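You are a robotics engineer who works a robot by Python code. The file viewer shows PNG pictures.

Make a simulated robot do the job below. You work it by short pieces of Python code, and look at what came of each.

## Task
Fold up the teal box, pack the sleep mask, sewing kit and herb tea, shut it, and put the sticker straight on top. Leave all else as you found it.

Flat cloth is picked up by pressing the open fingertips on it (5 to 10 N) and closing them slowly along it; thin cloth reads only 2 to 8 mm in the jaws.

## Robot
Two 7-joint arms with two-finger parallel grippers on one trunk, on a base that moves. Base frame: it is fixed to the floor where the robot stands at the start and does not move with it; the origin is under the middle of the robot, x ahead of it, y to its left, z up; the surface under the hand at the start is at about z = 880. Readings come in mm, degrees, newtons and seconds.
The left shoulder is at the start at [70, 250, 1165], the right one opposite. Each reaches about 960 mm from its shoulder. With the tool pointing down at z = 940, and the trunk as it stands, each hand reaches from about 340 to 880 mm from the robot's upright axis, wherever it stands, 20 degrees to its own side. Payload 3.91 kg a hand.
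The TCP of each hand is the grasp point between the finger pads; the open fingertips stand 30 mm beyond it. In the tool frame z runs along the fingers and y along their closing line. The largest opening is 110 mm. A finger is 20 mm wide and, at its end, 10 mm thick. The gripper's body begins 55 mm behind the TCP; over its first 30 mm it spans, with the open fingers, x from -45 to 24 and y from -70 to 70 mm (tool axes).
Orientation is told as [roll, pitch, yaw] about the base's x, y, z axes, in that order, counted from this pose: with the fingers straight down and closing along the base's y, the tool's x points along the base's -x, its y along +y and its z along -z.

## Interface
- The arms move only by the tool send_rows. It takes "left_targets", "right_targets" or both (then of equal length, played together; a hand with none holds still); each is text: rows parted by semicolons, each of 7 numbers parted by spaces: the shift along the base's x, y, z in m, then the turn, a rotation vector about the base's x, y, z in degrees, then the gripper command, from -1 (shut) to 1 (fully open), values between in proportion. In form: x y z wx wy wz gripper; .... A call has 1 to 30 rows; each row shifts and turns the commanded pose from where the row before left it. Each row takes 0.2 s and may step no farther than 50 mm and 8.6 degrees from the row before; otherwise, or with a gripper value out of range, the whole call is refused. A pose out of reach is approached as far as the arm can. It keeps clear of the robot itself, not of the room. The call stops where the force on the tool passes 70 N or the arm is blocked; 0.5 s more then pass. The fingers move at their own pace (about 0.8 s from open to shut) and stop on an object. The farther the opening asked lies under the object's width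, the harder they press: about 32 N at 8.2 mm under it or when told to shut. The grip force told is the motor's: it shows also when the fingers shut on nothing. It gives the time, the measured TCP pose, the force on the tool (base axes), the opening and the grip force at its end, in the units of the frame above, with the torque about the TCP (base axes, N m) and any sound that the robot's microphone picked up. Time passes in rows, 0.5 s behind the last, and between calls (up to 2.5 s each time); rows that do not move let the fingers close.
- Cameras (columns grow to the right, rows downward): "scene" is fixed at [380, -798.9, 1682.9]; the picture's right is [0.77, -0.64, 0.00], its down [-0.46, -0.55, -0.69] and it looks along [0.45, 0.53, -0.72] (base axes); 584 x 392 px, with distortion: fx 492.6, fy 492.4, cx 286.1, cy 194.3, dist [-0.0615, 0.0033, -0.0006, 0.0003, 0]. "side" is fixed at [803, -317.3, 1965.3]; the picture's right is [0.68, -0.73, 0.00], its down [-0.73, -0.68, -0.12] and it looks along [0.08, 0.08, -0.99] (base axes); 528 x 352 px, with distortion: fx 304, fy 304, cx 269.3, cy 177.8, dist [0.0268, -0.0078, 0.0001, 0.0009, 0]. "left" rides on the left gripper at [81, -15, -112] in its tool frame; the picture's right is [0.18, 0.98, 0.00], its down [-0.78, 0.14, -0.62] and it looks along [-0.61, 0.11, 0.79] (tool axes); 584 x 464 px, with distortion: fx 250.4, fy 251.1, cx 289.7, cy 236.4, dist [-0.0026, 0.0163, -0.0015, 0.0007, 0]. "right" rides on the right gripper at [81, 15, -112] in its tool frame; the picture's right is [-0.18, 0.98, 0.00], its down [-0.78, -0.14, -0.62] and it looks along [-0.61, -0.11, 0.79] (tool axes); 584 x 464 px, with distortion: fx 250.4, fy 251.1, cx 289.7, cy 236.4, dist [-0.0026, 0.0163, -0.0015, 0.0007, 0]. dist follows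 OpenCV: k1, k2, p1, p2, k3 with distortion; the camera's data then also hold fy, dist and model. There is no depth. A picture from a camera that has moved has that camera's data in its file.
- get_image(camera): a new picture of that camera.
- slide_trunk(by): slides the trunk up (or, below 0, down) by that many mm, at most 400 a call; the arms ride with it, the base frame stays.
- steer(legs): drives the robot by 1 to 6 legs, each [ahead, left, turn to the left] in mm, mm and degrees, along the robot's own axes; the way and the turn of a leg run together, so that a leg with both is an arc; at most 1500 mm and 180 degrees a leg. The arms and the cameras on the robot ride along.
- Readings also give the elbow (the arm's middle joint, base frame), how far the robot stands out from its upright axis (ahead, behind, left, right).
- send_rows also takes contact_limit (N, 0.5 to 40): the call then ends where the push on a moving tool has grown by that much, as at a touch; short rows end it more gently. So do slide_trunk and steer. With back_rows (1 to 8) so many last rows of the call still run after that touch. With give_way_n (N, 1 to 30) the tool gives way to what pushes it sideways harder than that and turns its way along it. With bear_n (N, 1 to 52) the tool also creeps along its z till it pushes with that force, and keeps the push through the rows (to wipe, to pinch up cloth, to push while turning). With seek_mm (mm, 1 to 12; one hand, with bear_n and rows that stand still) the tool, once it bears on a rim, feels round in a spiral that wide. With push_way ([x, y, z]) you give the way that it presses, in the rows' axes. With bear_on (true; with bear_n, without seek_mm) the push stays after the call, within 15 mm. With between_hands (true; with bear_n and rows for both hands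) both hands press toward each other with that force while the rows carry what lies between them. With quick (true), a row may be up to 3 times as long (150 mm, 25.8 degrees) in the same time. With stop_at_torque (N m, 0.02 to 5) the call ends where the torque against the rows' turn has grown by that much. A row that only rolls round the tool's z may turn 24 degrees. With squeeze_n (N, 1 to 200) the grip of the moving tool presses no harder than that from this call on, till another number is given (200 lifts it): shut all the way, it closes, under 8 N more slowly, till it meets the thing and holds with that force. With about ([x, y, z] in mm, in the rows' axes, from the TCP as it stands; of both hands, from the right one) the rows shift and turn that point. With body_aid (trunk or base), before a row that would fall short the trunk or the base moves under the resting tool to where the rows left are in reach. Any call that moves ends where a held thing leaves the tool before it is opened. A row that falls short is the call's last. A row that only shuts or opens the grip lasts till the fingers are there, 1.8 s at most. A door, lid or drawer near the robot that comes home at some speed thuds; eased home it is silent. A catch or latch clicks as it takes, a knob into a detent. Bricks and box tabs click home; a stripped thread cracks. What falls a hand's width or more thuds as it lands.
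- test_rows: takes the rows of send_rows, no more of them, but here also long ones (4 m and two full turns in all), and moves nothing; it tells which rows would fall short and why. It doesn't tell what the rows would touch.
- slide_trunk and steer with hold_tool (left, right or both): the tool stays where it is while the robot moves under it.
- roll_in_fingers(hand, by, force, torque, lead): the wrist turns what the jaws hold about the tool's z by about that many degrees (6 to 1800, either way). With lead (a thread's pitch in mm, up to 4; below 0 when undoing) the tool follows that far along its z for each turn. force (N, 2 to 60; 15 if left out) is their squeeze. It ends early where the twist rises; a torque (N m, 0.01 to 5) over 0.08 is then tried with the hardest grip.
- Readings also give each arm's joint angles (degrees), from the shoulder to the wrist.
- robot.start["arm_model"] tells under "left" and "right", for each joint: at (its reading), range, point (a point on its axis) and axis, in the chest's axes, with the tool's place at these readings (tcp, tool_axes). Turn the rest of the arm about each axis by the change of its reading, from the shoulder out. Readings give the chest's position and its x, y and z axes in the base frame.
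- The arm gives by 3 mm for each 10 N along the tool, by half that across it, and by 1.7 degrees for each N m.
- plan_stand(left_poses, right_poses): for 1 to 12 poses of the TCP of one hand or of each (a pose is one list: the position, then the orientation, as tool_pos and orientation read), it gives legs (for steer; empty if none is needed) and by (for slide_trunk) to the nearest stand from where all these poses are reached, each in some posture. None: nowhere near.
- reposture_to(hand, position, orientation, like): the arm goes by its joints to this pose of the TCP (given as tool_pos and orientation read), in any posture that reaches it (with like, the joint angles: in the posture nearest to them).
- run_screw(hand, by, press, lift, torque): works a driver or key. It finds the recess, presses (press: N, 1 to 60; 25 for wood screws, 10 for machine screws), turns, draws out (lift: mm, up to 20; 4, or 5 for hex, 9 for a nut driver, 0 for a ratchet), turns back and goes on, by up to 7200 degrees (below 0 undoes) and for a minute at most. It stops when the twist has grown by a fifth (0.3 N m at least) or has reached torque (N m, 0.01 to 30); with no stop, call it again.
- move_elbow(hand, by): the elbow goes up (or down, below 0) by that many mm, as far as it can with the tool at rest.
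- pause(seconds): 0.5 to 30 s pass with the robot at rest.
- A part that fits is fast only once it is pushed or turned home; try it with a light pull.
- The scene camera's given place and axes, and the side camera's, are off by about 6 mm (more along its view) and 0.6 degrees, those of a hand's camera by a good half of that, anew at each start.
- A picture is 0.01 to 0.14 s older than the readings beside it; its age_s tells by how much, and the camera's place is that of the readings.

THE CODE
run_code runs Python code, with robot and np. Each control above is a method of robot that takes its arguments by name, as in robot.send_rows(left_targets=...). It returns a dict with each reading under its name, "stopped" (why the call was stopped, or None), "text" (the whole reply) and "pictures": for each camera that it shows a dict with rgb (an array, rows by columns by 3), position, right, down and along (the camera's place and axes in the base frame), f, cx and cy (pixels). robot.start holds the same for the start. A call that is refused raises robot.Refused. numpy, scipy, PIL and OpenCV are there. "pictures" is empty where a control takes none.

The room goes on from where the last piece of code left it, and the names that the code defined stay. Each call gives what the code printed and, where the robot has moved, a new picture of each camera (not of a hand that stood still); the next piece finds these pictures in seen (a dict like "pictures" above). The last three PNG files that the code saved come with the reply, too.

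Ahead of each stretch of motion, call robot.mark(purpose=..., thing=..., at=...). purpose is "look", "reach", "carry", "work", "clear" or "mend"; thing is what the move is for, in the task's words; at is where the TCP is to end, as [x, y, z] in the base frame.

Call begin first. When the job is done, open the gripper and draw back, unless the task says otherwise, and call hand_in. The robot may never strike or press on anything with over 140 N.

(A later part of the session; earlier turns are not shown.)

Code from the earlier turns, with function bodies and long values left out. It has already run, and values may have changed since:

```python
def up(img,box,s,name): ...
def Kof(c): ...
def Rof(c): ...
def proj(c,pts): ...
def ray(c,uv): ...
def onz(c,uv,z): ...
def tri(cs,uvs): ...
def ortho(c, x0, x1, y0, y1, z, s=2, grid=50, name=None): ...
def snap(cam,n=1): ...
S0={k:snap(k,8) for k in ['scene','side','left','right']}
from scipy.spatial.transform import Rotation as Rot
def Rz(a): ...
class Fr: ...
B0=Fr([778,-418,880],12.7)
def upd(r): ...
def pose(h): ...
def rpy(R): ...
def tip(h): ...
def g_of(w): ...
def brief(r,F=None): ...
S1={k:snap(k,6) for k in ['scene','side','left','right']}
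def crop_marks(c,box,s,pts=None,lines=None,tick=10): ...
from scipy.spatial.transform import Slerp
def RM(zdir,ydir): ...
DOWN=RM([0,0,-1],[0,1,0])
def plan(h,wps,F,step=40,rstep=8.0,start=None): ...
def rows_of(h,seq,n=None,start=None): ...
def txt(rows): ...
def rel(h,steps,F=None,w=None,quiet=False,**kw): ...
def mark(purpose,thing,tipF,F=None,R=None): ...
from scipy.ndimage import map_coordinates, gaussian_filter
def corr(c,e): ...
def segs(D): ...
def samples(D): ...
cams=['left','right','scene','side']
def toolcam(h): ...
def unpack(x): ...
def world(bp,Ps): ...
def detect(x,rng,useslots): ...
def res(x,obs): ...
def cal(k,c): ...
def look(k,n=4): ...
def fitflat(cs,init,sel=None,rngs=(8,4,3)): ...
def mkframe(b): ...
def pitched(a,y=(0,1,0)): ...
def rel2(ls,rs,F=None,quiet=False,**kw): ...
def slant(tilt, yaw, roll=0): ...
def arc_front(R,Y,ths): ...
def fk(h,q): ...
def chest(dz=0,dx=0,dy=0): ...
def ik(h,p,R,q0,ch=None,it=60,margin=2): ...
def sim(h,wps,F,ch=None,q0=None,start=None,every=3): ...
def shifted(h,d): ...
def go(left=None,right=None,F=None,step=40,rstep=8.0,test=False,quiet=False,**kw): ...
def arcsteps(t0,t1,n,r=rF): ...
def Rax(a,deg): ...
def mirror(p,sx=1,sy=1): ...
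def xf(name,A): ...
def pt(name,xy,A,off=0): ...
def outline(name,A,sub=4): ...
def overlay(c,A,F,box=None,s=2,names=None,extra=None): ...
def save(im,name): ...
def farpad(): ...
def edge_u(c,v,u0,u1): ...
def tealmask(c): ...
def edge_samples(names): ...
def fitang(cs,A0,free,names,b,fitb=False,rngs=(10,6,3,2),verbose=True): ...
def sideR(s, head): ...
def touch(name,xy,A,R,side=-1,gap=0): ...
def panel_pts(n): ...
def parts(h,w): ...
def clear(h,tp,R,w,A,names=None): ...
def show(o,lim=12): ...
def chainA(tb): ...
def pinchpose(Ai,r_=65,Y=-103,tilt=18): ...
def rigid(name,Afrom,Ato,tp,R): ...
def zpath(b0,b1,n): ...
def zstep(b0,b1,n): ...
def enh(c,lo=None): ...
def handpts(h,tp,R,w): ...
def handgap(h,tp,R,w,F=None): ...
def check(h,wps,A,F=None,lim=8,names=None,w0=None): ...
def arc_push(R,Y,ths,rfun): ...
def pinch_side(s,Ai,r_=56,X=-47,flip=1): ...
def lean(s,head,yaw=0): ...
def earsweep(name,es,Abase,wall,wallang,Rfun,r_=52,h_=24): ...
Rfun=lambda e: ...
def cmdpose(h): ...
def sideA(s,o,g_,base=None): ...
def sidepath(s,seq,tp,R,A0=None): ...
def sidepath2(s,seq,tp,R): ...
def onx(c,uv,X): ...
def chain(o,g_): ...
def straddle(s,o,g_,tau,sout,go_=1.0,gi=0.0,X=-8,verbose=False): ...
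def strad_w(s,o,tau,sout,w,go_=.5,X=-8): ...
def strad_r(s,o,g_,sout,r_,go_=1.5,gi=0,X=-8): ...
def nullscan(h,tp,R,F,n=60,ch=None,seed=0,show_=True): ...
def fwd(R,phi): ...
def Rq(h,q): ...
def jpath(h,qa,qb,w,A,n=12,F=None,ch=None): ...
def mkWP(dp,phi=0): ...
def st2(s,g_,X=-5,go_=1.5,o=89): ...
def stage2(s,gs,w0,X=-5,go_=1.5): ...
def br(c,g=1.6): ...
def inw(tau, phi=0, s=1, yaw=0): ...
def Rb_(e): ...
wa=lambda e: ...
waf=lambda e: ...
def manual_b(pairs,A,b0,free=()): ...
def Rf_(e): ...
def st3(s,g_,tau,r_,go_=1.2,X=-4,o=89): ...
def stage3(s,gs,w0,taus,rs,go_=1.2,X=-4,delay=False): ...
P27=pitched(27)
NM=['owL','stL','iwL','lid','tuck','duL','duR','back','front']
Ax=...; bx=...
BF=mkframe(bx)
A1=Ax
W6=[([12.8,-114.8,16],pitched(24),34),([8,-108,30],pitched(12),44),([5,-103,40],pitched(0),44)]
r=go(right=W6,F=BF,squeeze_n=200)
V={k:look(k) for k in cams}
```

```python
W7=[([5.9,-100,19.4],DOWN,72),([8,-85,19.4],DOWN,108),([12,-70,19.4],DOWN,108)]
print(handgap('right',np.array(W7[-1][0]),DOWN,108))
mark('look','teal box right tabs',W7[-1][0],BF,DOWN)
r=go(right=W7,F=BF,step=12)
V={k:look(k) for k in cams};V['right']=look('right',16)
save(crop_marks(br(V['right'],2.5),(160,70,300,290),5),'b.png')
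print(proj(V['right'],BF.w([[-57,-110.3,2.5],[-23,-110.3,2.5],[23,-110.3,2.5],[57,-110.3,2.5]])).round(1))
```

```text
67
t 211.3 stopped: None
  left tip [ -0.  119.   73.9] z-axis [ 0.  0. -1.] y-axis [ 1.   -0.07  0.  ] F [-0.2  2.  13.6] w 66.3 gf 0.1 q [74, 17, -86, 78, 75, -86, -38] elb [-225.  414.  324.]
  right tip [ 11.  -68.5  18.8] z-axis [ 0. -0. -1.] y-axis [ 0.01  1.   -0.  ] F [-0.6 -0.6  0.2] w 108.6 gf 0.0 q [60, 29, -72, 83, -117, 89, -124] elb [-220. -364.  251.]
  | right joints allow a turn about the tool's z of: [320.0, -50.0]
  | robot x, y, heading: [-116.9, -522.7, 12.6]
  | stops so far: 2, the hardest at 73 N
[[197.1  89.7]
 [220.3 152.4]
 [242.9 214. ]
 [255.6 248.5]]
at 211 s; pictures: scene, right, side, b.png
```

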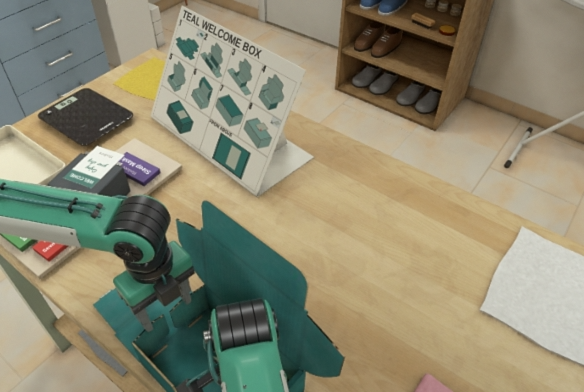

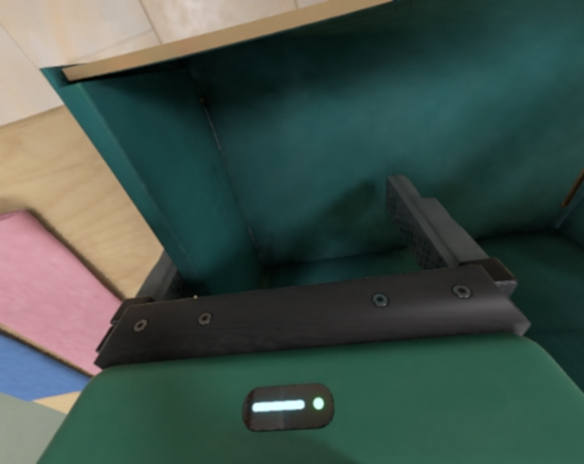

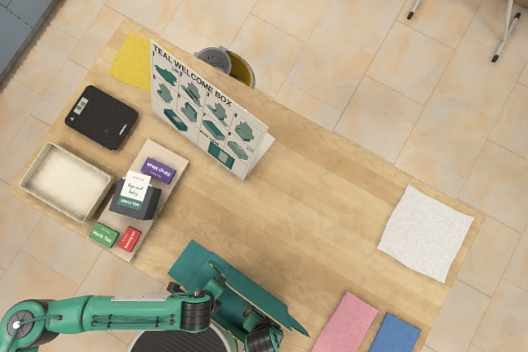

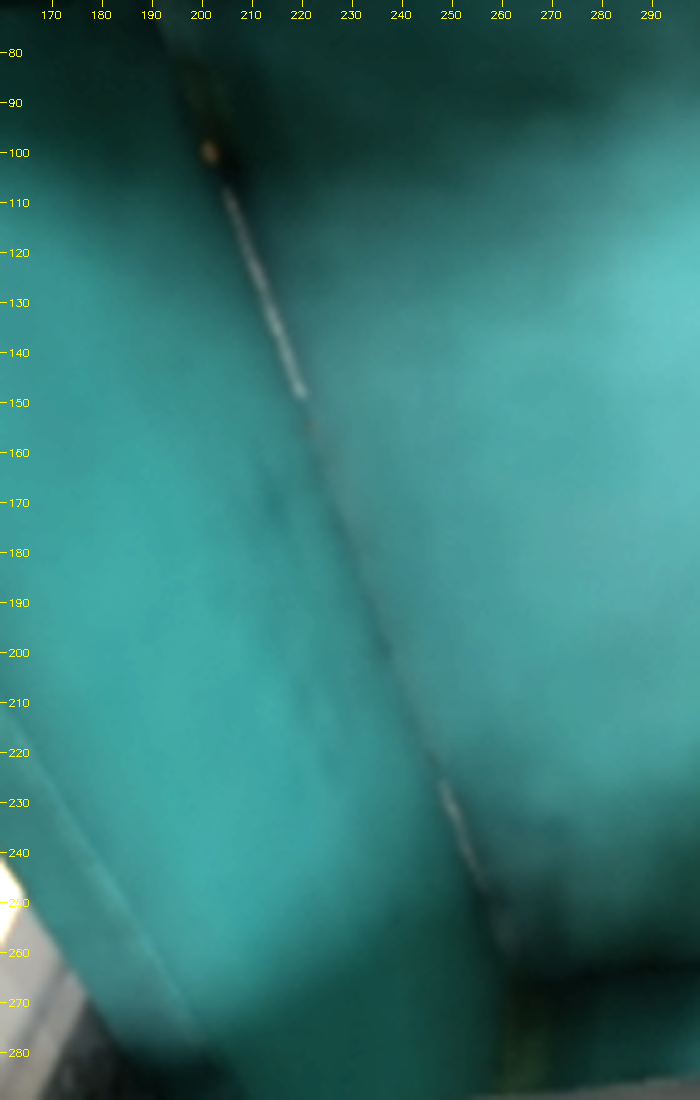

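```python
def band(c,a,b):
    im=(c['rgb']/255.)**2.2;a=np.array(a,float);b=np.array(b,float);t=(b-a)/np.linalg.norm(b-a);n=np.array([t[1],-t[0]])
    ss=np.arange(-7,7.1,.5);P=a+np.linspace(0,1,40)[:,None,None]*(b-a)+ss[None,:,None]*n
    pr=np.stack([map_coordinates(im[...,k],[P[...,1],P[...,0]],order=1).mean(0) for k in range(3)],1)
    ratio=np.median(pr[[0,1,2,-1,-2,-3],0]/pr[[0,1,2,-1,-2,-3],1]);ex=(pr[:,0]-ratio*pr[:,1])/(1-ratio)
    print(np.round(pr[:,0]*1000,1));print(np.round(pr[:,1]*1000,1));print('eq px (wall light)',(ex.sum()*.5/(3.7*pr[8,1])).round(2))
band(V['right'],(208,115),(218,143));band(V['right'],(249,228),(254,243));band(V['right'],(228,172),(238,200))
print(np.linalg.norm(np.diff(proj(V['right'],BF.w([[-40,-110.3,2.5],[-40,-110.3,3.85]])),axis=0)),np.diff(proj(V['right'],BF.w([[-40,-110.3,2.5],[-40,-110.3,3.85]])),axis=0),np.diff(proj(V['right'],BF.w([[-40,-110.3,2.5],[-40,-109.3,2.5]])),axis=0))
save(crop_marks(br(V['right'],3),(185,85,245,165),12),'b.png')
```

```text
[ 2.7  2.6  2.5  2.4  2.3  2.2  2.1  2.1  2.2  2.7  3.9  6.1  8.9 11.2
 11.2  9.1  6.4  4.4  3.3  2.9  2.8  2.8  2.9  3.   3.1  3.1  3.1  3.2
  3.2]
[19.1 18.4 17.7 17.  16.3 15.6 14.8 14.  13.4 13.3 14.5 17.1 20.5 22.9
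 22.6 19.7 16.2 13.7 12.6 12.6 12.9 13.4 14.  14.6 15.1 15.7 16.1 16.5
 16.8]
eq px (wall light) 0.5
[1.8 1.8 1.7 1.7 1.6 1.5 1.5 1.4 1.5 1.7 2.1 3.  4.3 5.7 6.3 5.6 4.3 3.2
 2.4 2.1 2.  2.1 2.2 2.3 2.5 2.6 2.7 2.8 2.9]
[16.8 16.4 15.9 15.3 14.7 14.  13.4 12.7 12.1 11.7 11.7 12.6 14.1 15.7
 16.4 15.4 13.6 12.1 11.3 11.3 11.8 12.3 13.  13.8 14.6 15.3 15.9 16.4
 16.8]
eq px (wall light) 0.27
[4.9 4.8 4.6 4.5 4.4 4.2 4.1 4.  3.9 3.8 3.9 4.  4.3 4.8 5.4 5.8 6.2 6.3
 6.4 6.4 6.4 6.3 6.3 6.2 6.2 6.3 6.3 6.3 6.3]
[34.1 33.3 32.3 31.3 30.3 29.3 28.2 27.  25.9 24.9 24.2 23.8 24.  25.
 26.3 27.5 28.5 29.1 29.6 30.  30.5 31.1 31.6 32.  32.4 32.9 33.3 33.8
 34.3]
eq px (wall light) 0.08
0.8870267928942818 [[-0.59622759  0.65675657]] [[ 1.6462319  -0.34685043]]
at 211 s; pictures: b.png
```

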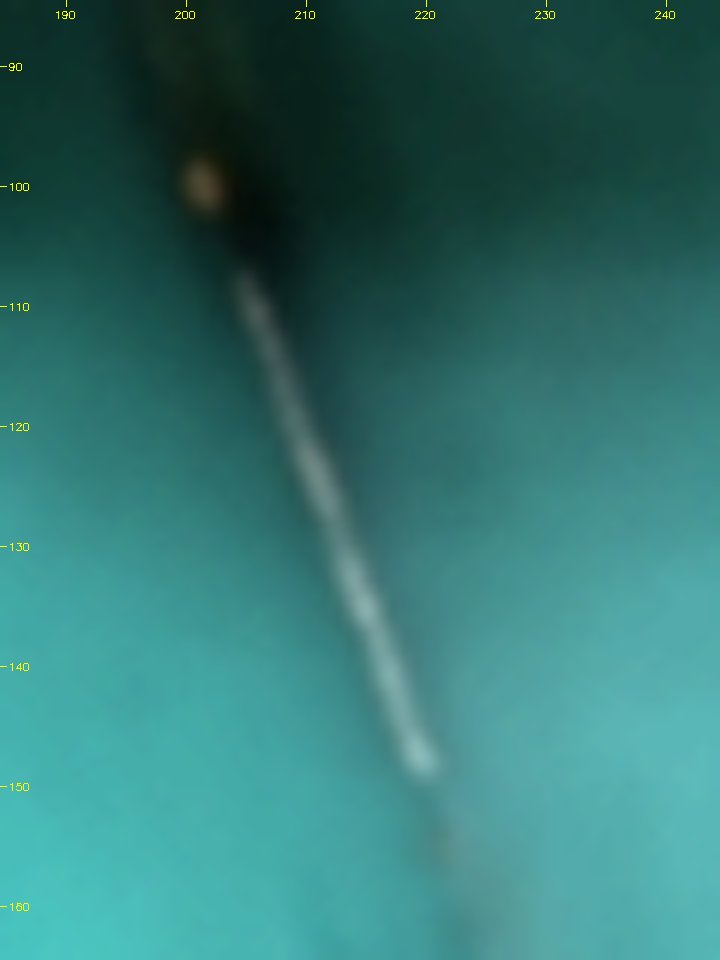

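```python
mark('reach','teal box right inner wall (top down)',[0,-108,80],BF,DOWN)
r=go(right=[([9,-72,50],DOWN,108),([5,-76,92],DOWN,108),([0,-100,97],DOWN,0,14),([0,-108,90],DOWN,0,6),([0,-108,86],DOWN,0,6)],F=BF)
mark('work','teal box right inner wall (top down)',[0,-108,78],BF,DOWN)
r=go(right=[([0,-108,66],DOWN,0,2)],F=BF,contact_limit=30)
V={k:look(k) for k in cams};V['right']=look('right',12)
save(crop_marks(br(V['right'],2.5),(230,0,370,260),4),'b.png')
```

```text
t 213.1 stopped: None
  left tip [ -0.  118.9  73.9] z-axis [ 0. -0. -1.] y-axis [ 1.   -0.07  0.  ] F [-2.   2.1 15.1] w 66.3 gf 0.0 q [74, 17, -86, 78, 75, -86, -38] elb [-225.  414.  324.]
  right tip [  -0.3 -109.2   85.6] z-axis [-0.    0.01 -1.  ] y-axis [-0.01  1.    0.01] F [-0.9 -0.1 -0.4] w 0.0 gf 24.9 q [62, 36, -68, 92, -112, 95, -125] elb [-228. -406.  282.]
  | right joints allow a turn about the tool's z of: [310.0, -50.0]
  | robot x, y, heading: [-116.9, -522.6, 12.6]
  | stops so far: 2, the hardest at 73 N
t 215.3 stopped: None
  left tip [  0.  118.8  74. ] z-axis [ 0.01 -0.   -1.  ] y-axis [ 1.   -0.07  0.01] F [ 4.1  0.4 13.2] w 66.3 gf 0.0 q [74, 17, -86, 78, 75, -86, -38] elb [-225.  415.  322.]
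  right tip [   0.5 -109.1   79.9] z-axis [ 0. -0. -1.] y-axis [ 0.  1. -0.] F [-1.2 -2.6 29.2] w 0.0 gf 24.7 q [62, 35, -68, 91, -113, 95, -124] elb [-226. -401.  280.]
  | right joints allow a turn about the tool's z of: [310.0, -50.0]
  | robot x, y, heading: [-116.9, -522.7, 12.6]
  | stops so far: 2, the hardest at 73 N
at 215 s; pictures: scene, right, side, b.png
```

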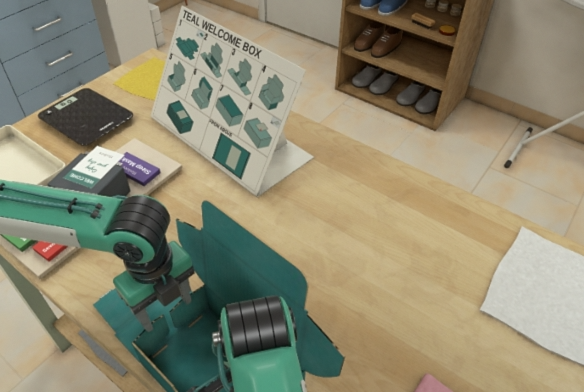

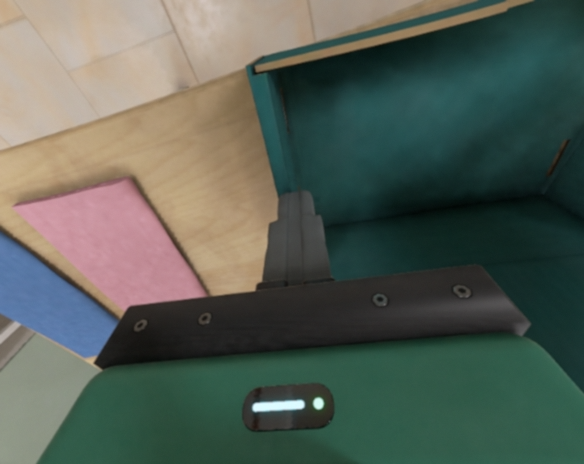

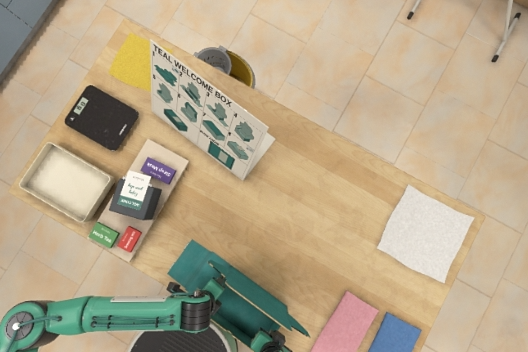

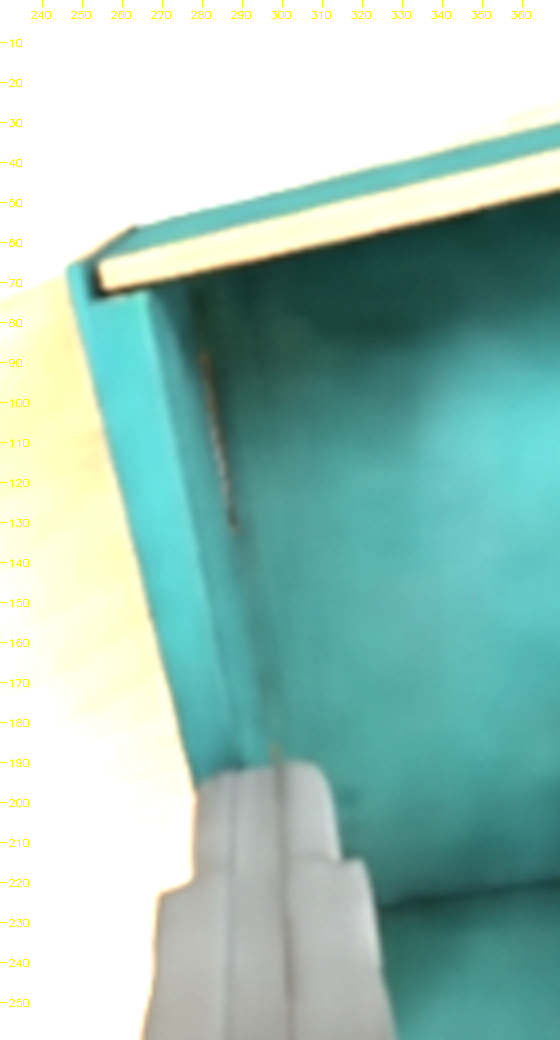

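```python
r=rel('right',[(0,0,-2)]*4+[(0,0,0)]*2,BF,w=0)
print(r['text'][-300:])
rr=robot.get_image(camera='right');print(rr['text'][:300],[k for k in rr if k!='pictures'])
V['right']=look('right',12)
save(crop_marks(br(V['right'],2.5),(240,50,320,200),7),'b.png')
```

```text
t 216.6 stopped: None
  left tip [-1.00e-01  1.19e+02  7.40e+01] z-axis [ 0.01 -0.   -1.  ] y-axis [ 1.   -0.07  0.01] F [ 7.2 -0.2 10.6] w 66.5 gf 0.0 q [74, 17, -86, 78, 75, -86, -39] elb [-224.  412.  323.]
  right tip [-1.000e-01 -1.081e+02  7.850e+01] z-axis [-0.   -0.01 -1.  ] y-axis [ 0.    1.   -0.01] F [-9.7 -3.5 44.4] w 0.0 gf 24.6 q [62, 34, -69, 90, -113, 95, -125] elb [-222. -400.  278.]
  | right joints allow a turn about the tool's z of: [310.0, -50.0]
  | robot x, y, heading: [-117.0, -522.7, 12.6]
  | stops so far: 2, the hardest at 73 N
trunk travel left (down, up): [-744.0, 196.0]
robot x, y, heading: [-117.0, -522.7, 12.6]
stands out: [701.0, 290.0, 422.0, 545.0]
chest position: [-119.9, -519.5, 1310.3]
chest axes: [[0.9772, 0.2123, 0.0011], [-0.2123, 0.9772, -0.0001], [-0.0011, -0.0001, 1.0]]
stops so far: 2, the hardest at 73 N
taken ['stopped', 'text', 'taken']
at 217 s; pictures: scene, side, b.png
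```

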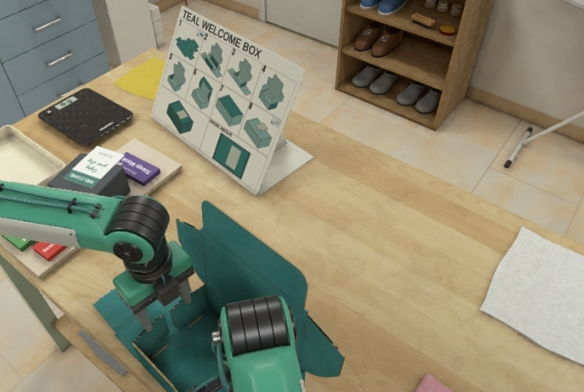

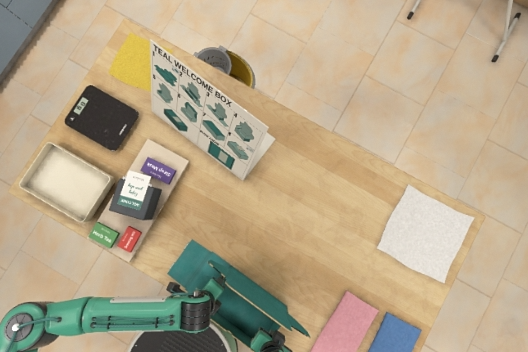

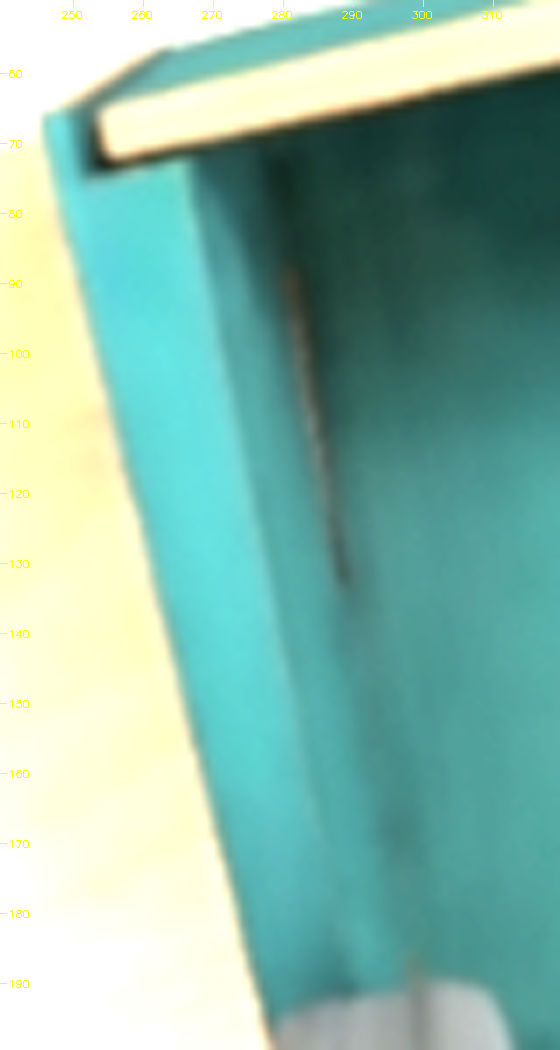

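```python
mark('reach','teal box right wall (hold the box)',[0,-113.7,28],BF,DOWN)
r=rel('right',[(0,0,12),(0,0,14),(0,-5,4)],BF,w=0,quiet=True)
r=go(right=[([0,-113.7,88],DOWN,32),([0,-113.7,70],DOWN,32,18),([0,-113.7,30],DOWN,32,22)],F=BF)
V={k:look(k) for k in cams}
Ax,b20=fitang([V['scene'],V['side'],V['left'],V['right']],A1,['back','lid','front'],NM,bx,fitb=True)
BF=mkframe(b20);A1=Ax;print(BF.l(tip('right')).round(1))
save(overlay(br(V['right'],1.5),A1,BF,s=2),'b.png')
```

```text
t 219.4 stopped: None
  left tip [-1.000e-01  1.189e+02  7.390e+01] z-axis [ 0. -0. -1.] y-axis [ 1.   -0.07  0.  ] F [-1.1  2.4 14.2] w 66.6 gf 0.0 q [74, 17, -86, 79, 75, -86, -38] elb [-228.  415.  325.]
  right tip [   0.5 -114.9   28.4] z-axis [ 0.  0. -1.] y-axis [-0.  1. -0.] F [-0.2 -0.1 -0.4] w 32.1 gf 0.1 q [58, 35, -70, 88, -116, 90, -126] elb [-237. -404.  258.]
  | right joints allow a turn about the tool's z of: [320.0, -50.0]
  | robot x, y, heading: [-116.9, -522.7, 12.6]
  | stops so far: 2, the hardest at 73 N
{'back': 88.7, 'lid': -2.6, 'front': 89.8} [-262.2    9.8   -5.4] n 202 med 0.19
[  -1.6 -114.9   28.4]
at 219 s; pictures: scene, right, side, b.png
```

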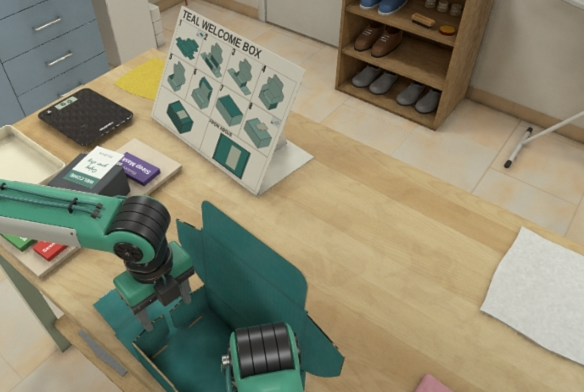

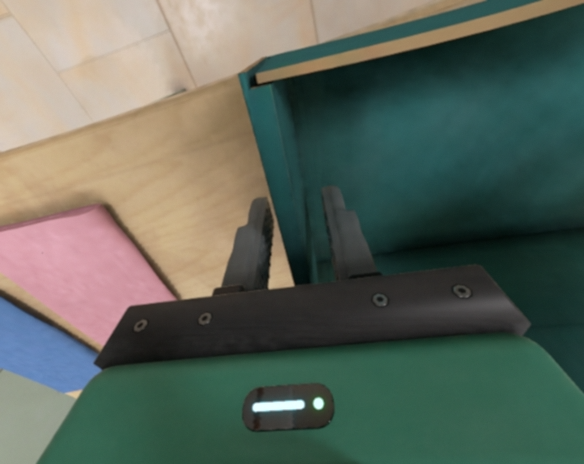

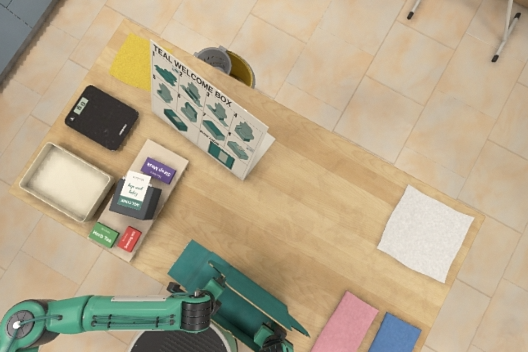

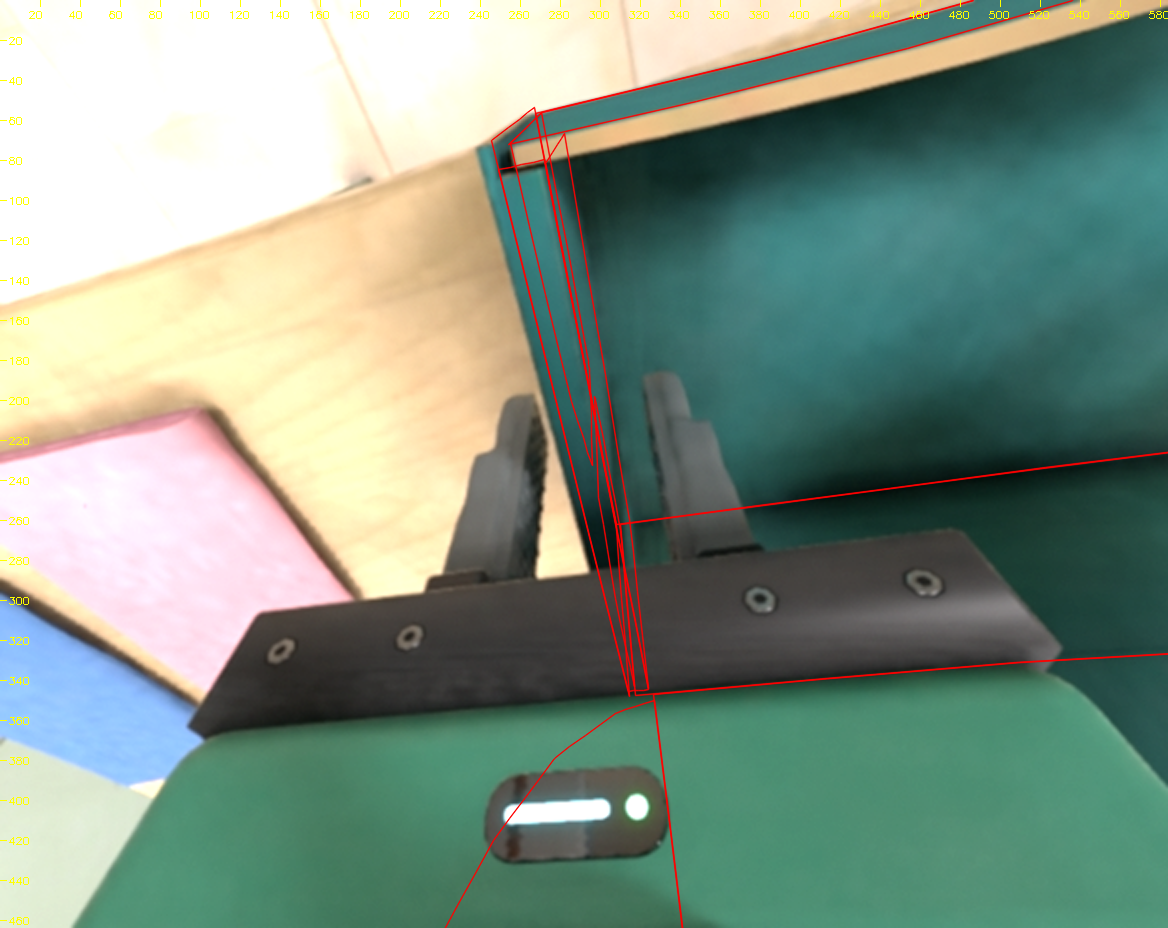

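```python
bT=np.array([-215,0,0.]);BT=mkframe(bT)
A1=sideA(-1,90,180,A1);A1.update(efL=76,ebL=78,efR=90,ebR=90)
def toF(Fa,Fb,tp,R): return Fb.l(Fa.w(tp)),Fb.R.T@Fa.R@R
R45=inw(45)
tL0,RL0=BT.l(tip('left')),BT.R.T@pose('left')[1]
sl=Slerp([0,1],Rot.from_matrix([RL0,R45]))
WLa=[(tL0+[0,0,32],RL0,66,16),([-40,215,125],sl(.4).as_matrix(),0),([-10,320,100],sl(.85).as_matrix(),0),([-5,322,45],R45,0)]
go(left=WLa,F=BT,test=True);sim('left',WLa,BT)
# direct fold: shut fingertip under the inner wall, then over the top
def side_pose(o,g_,tau,r_,w_,gi=0.,X=-5,s=1):
    P0,P1,P2,do,no,di,ni=chain(o,g_)
    zt=np.array([np.sin(np.radians(tau)),-np.cos(np.radians(tau))]);yt=np.array([np.cos(np.radians(tau)),np.sin(np.radians(tau))])
    b=P2+r_*di+ni*(1.25+gi)        # contact on the outer face
    k=10 if yt@ni<0 else 0          # back corner or pad corner of the inner finger
    c=b-yt*(w_/2+k);a=c-yt*w_/2
    return np.array([X,s*(117-c[0]),c[1]]),RM([0,-s*zt[0],zt[1]],[0,yt[0],-s*yt[1]]),w_,(a-P0)@no-1.25,(a-P0)@do
for o,g_,ta,w_ in [(12,0,45,0),(25,0,45,0),(40,0,45,0),(55,0,45,0),(70,0,45,30),(88,0,45,60),(90,10,45,70),(90,25,45,74),(90,40,44,74),(90,55,42,74),(90,70,38,74),(90,85,30,73),(90,100,21,70)]:
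    t_,R_,w_,gap,so=side_pose(o,g_,ta,54,w_);Ai=sideA(1,o,g_,A1)
    print(o,g_,t_.round(),'outer gap %.0f at %.0f'%(gap,so),show(clear('left',t_,R_,w_,Ai),8))
```

```text
19 rows: every row is in reach
0 [ 75  17 -85  78  76 -88 -38] err 0 tip [-38. 128.  90.] elb [-233.  443.  330.] wrist(chest) [ 640.   36. -118.]
3 [ 74  21 -81  79  82 -89 -31] err 0 tip [-38. 157. 112.] elb [-242.  473.  331.] wrist(chest) [656.  84. -97.]
6 [ 72  28 -75  79  89 -88 -19] err 0 tip [-40. 201. 122.] elb [-264.  518.  321.] wrist(chest) [672. 161. -95.]
9 [ 68  34 -70  77  96 -86 -10] err 0 tip [-31. 245. 118.] elb [-289.  554.  307.] wrist(chest) [ 685.  241. -112.]
12 [ 64  39 -66  73 102 -81  -2] err 0 tip [-19. 290. 107.] elb [-315.  583.  294.] wrist(chest) [ 689.  319. -139.]
15 [ 59  42 -63  70 107 -75   7] err 0 tip [ -8. 321.  82.] elb [-339.  600.  276.] wrist(chest) [ 681.  374. -181.]
17 [ 54  42 -62  68 109 -69  11] err 0 tip [ -5. 322.  45.] elb [-351.  599.  255.] wrist(chest) [ 670.  386. -227.]
12 0 [ -5. 261.  22.] outer gap 8 at 145 f+:-1(iwL) f-:-5(iwL) zmin body 41
25 0 [ -5. 251.  52.] outer gap 9 at 143 f+:4(iwL) f-:-4(iwL) f-up:7(iwL) zmin body 71
40 0 [ -5. 232.  83.] outer gap 10 at 141 f-:-1(iwL) f-up:6(iwL) zmin body 102
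55 0 [ -5. 205. 108.] outer gap 10 at 138 f-:1(iwL) f-up:7(iwL) zmin body 127
70 0 [ -5. 184. 115.] outer gap 36 at 123 f-:2(iwL) zmin body 134
88 0 [ -5. 151. 113.] outer gap 51 at 92 f-:2(iwL) zmin body 132
90 10 [ -5. 140. 109.] outer gap 47 at 83 f-:2(iwL) zmin body 128
90 25 [ -5. 127. 103.] outer gap 35 at 76 f-:2(iwL) zmin body 122
90 40 [ -5. 115.  96.] outer gap 23 at 69 f-:2(iwL) zmin body 117
90 55 [-5. 98. 94.] outer gap 7 at 68 f+:0(efL) f-:1(iwL) zmin body 118
90 70 [-5. 92. 83.] outer gap 3 at 59 f+:-4(efL) f-:1(iwL) zmin body 114
90 85 [-5. 90. 73.] outer gap 4 at 54 f+:-4(efL) f-:2(iwL) zmin body 118
90 100 [-5. 91. 64.] outer gap 6 at 50 f+:-5(efL) f-:2(iwL) zmin body 123
at 219 s; pictures: scene, side
```

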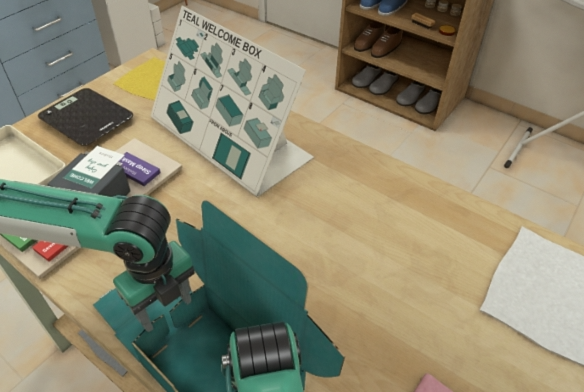

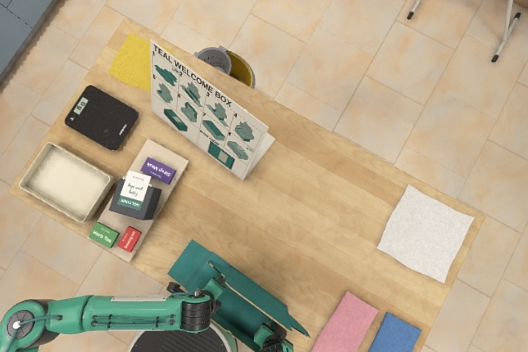

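```python
C1={k:cal(k,S1[k]) for k in('scene','side')}
save(crop_marks(C1['scene'],(0,130,190,280),6),'a.png')
save(crop_marks(C1['side'],(80,135,195,265),8),'b.png')
C0=cal('left',S0['left'])
save(crop_marks(C0,(0,0,584,464),2,tick=20),'c.png')
```

```text
at 219 s; pictures: a.png, b.png, c.png
```

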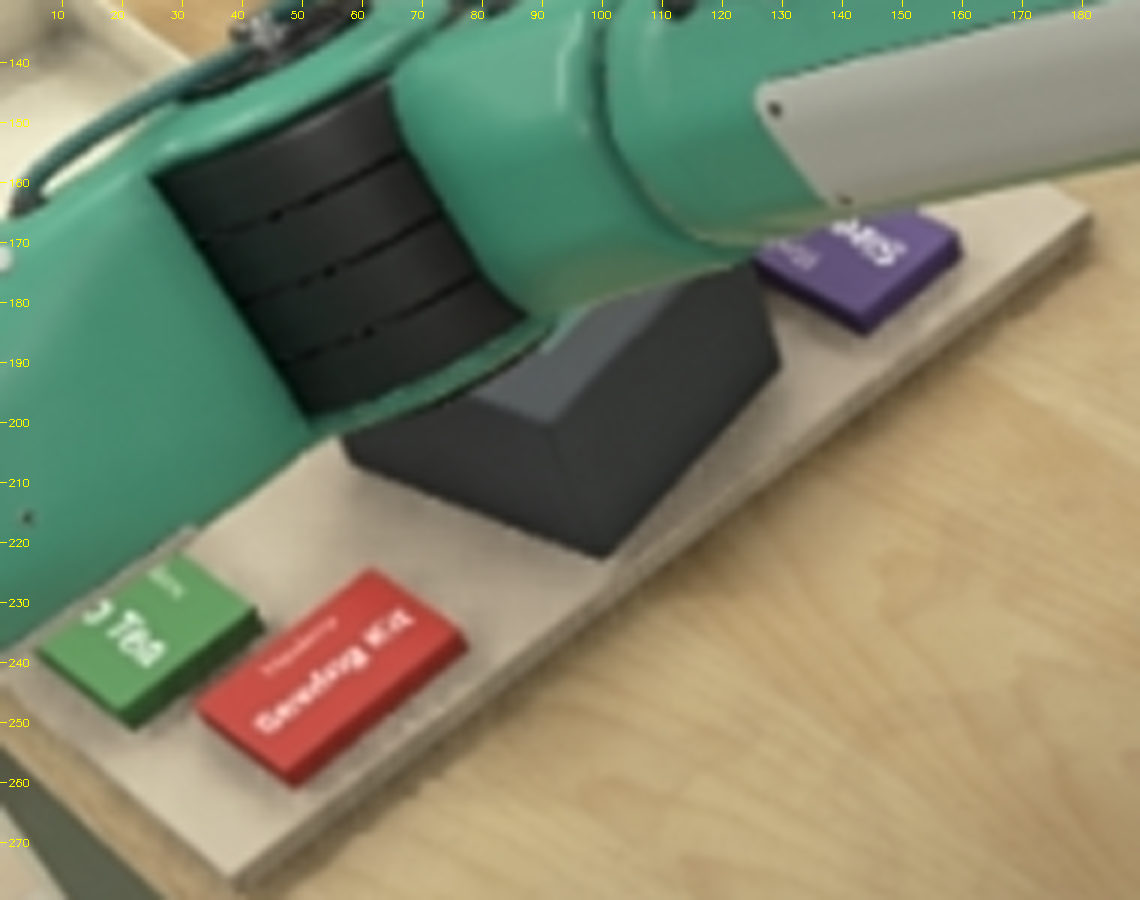

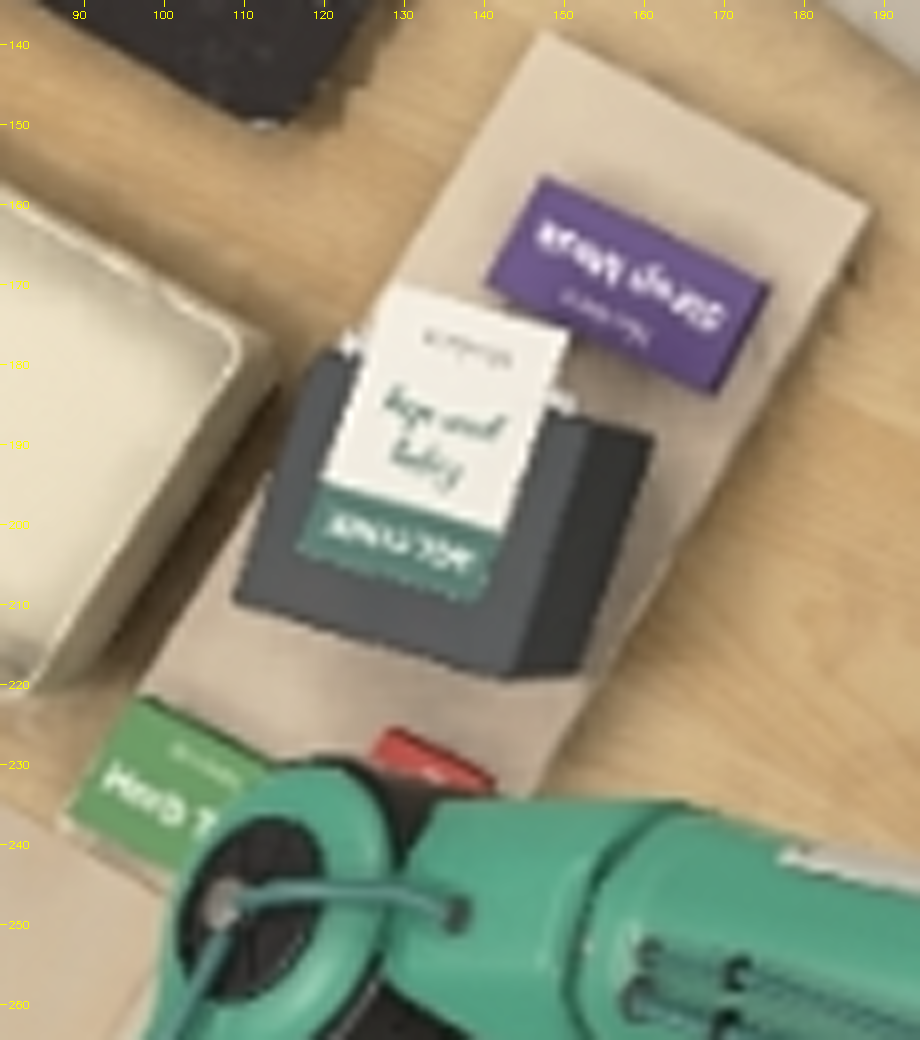

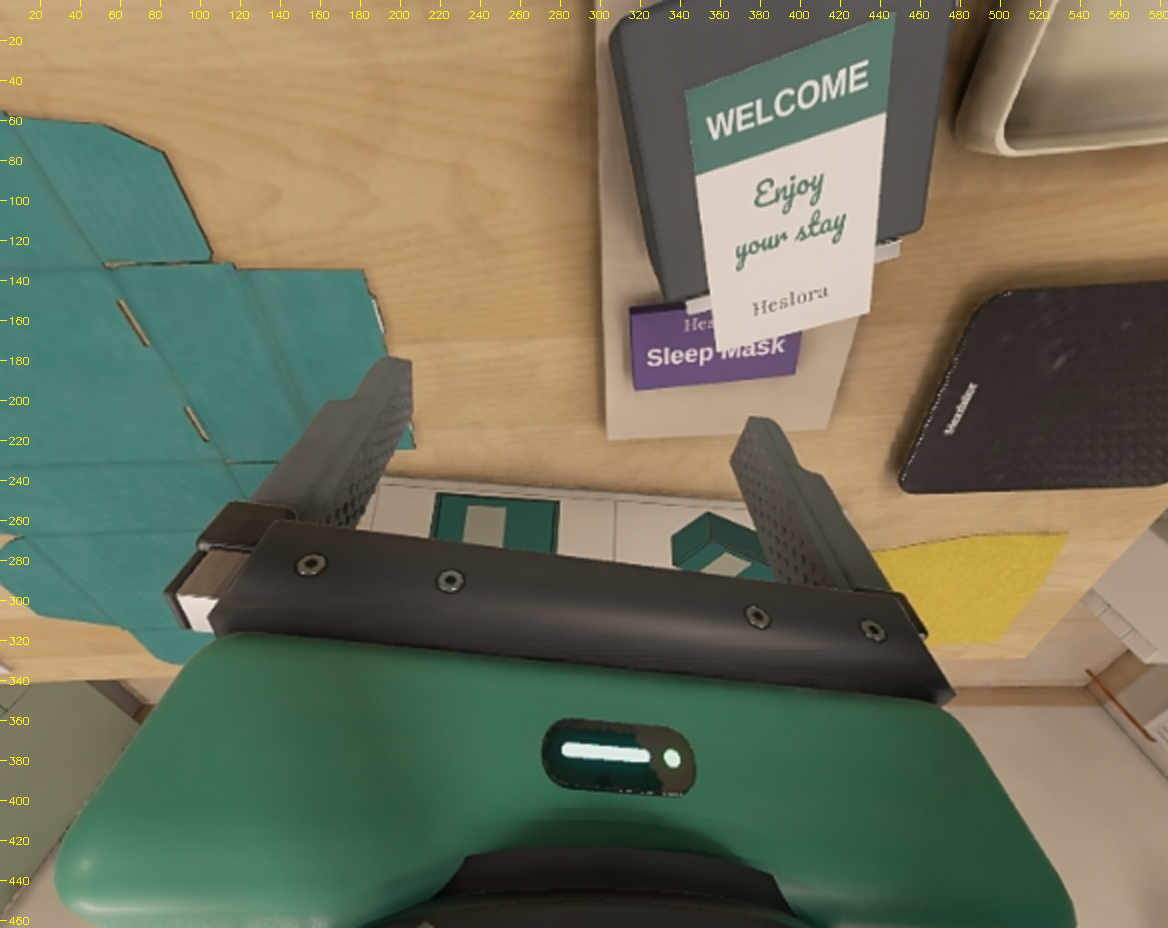

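```python
def T2(a,b,cs=None):
    p,e=tri(cs or [C1['scene'],C1['side']],[a,b]);return B0.l(p).round(1),np.round(e,1)
print('disp top near right',T2((91,200),(143.5,218.7)))
print('disp bottom near right',T2((100,222.5),(152,218)))
print('disp bottom far right',T2((129.5,190.5),(161.3,189)))
print('board far right',T2((181.5,165),(188,160.5)))
print(B0.l(onz(C1['side'],(152.5,187),880+80)).round(1),B0.l(onz(C1['side'],(109,209.5),880+80)).round(1))
```

```text
disp top near right (array([-172. ,  434.4,   84.2]), array([0.4, 0.4]))
disp bottom near right (array([-171.5,  435.1,   13.4]), array([1., 1.]))
disp bottom far right (array([-69.7, 460.5,  12.9]), array([0.3, 0.3]))
board far right (array([ 63.9, 432.5,   9.4]), array([1., 1.]))
[[-70.9 465.6  80. ]] [[-202.5  548.3   80. ]]
at 219 s; pictures: none, as the robot has not moved
```

```python
bT=np.array([-235,-30,0.]);BT=mkframe(bT)
tR=BF.l(tip('right'));tl,Rl=BF.l(tip('left')),BF.R.T@pose('left')[1]
mark('reach','teal box right wall (hold the box)',[tR[0],-114.3,28.4],BF,DOWN)
r=go(right=[([tR[0],-114.3,28.4],DOWN,0)]*4,left=[(tl+[0,0,-4],Rl,None),(tl+[0,0,3],Rl,None),(tl+[0,0,18],Rl,None),(tl+[0,6,34],Rl,None)],F=BF)
tR=BF.l(tip('right'));RR=BF.R.T@pose('right')[1];GRIP=(tR.copy(),RR.copy())
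tL0,RL0=BT.l(tip('left')),BT.R.T@pose('left')[1]
sl=Slerp([0,1],Rot.from_matrix([RL0,R45]))
WLa=[([-25,225,128],sl(.42).as_matrix(),0),([-10,312,105],sl(.88).as_matrix(),0)]
mark('carry','teal box (back from the edge)',tR+[0,0,1],BT,DOWN)
r=go(left=WLa,right=[(tR+[0,0,.8],RR,0,6)],F=BT)
def tilted(a,tR=tR,RR=RR,lift=.8):
    piv=np.array([0,-118.2,0]);Q=Rax([1,0,0],a);return Q@(tR-piv)+piv+[0,0,lift],Q@RR
mark('reach','teal box left side (get under it)',[-8,308,32],BT,R45)
r=go(left=[([-8,312,75],R45,0,16),([-8,308,32],R45,0,11)],right=[tilted(a)+(0,) for a in(2,4,6,8,10)],F=BT)
V={k:look(k) for k in cams}
class FrT:
    def __init__(s,F,a):
        s.F=F;s.Q=Rax([1,0,0],a);s.p=np.array([0,-118.2,0])
    def w(s,x): return s.F.w((np.array(x,float)-s.p)@s.Q.T+s.p)
A1.update(front=85,back=85)
save(overlay(br(V['left'],1.3),A1,FrT(BT,10),s=2),'a.png')
save(overlay(V['scene'],A1,FrT(BT,10),box=(100,150,440,392),s=3),'b.png')
```

```text
t 220.9 stopped: None
  left tip [ -2.6 125.6 107.5] z-axis [ 0.  0. -1.] y-axis [ 1.   -0.07  0.  ] F [ 0.2 -0.2 -0.7] w 66.8 gf 0.1 q [76, 19, -84, 81, 76, -89, -38] elb [-229.  421.  338.]
  right tip [  -0.5 -114.7   29.6] z-axis [ 0.  0. -1.] y-axis [0. 1. 0.] F [1.1 0.9 0.3] w 9.0 gf 31.6 q [58, 35, -70, 89, -116, 90, -126] elb [-240. -404.  256.]
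  | left joints allow a turn about the tool's z of: [130.0, -220.0]
  | right joints allow a turn about the tool's z of: [320.0, -50.0]
  | robot x, y, heading: [-116.9, -522.7, 12.6]
  | stops so far: 2, the hardest at 73 N
t 224.7 stopped: None
  left tip [ -9.5 309.6 106.6] z-axis [-0.07 -0.65 -0.76] y-axis [ 0.2   0.74 -0.65] F [-0.8  0.7  0.1] w 0.2 gf 25.3 q [59, 43, -63, 80, 105, -74, 14] elb [-321.  635.  280.]
  right tip [  -0.5 -112.7   29.8] z-axis [-0. -0. -1.] y-axis [-0.  1. -0.] F [-0.  -0.6  0.1] w 9.0 gf 32.0 q [61, 35, -70, 80, -114, 88, -139] elb [-299. -339.  270.]
  | left joints allow a turn about the tool's z of: [180.0, -160.0]
  | right joints allow a turn about the tool's z of: [340.0, -30.0]
  | robot x, y, heading: [-116.9, -522.6, 12.6]
  | stops so far: 2, the hardest at 73 N
t 226.4 stopped: None
  left tip [ -8.7 310.   30.7] z-axis [-0.   -0.71 -0.71] y-axis [-0.    0.71 -0.71] F [-0.1  0.3 -0.2] w 0.2 gf 25.3 q [52, 42, -63, 76, 106, -64, 17] elb [-341.  630.  243.]
  right tip [  -1.9 -120.9   32.5] z-axis [ 0.01  0.18 -0.98] y-axis [0.   0.98 0.18] F [-0.2  0.6 -0.9] w 9.0 gf 32.1 q [58, 39, -65, 81, -107, 83, -144] elb [-317. -361.  263.]
  | left joints allow a turn about the tool's z of: [190.0, -160.0]
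  | right joints allow a turn about the tool's z of: [340.0, -20.0]
  | robot x, y, heading: [-116.9, -522.6, 12.6]
  | stops so far: 2, the hardest at 73 N
at 226 s; pictures: scene, right, left, side, a.png, b.png
```

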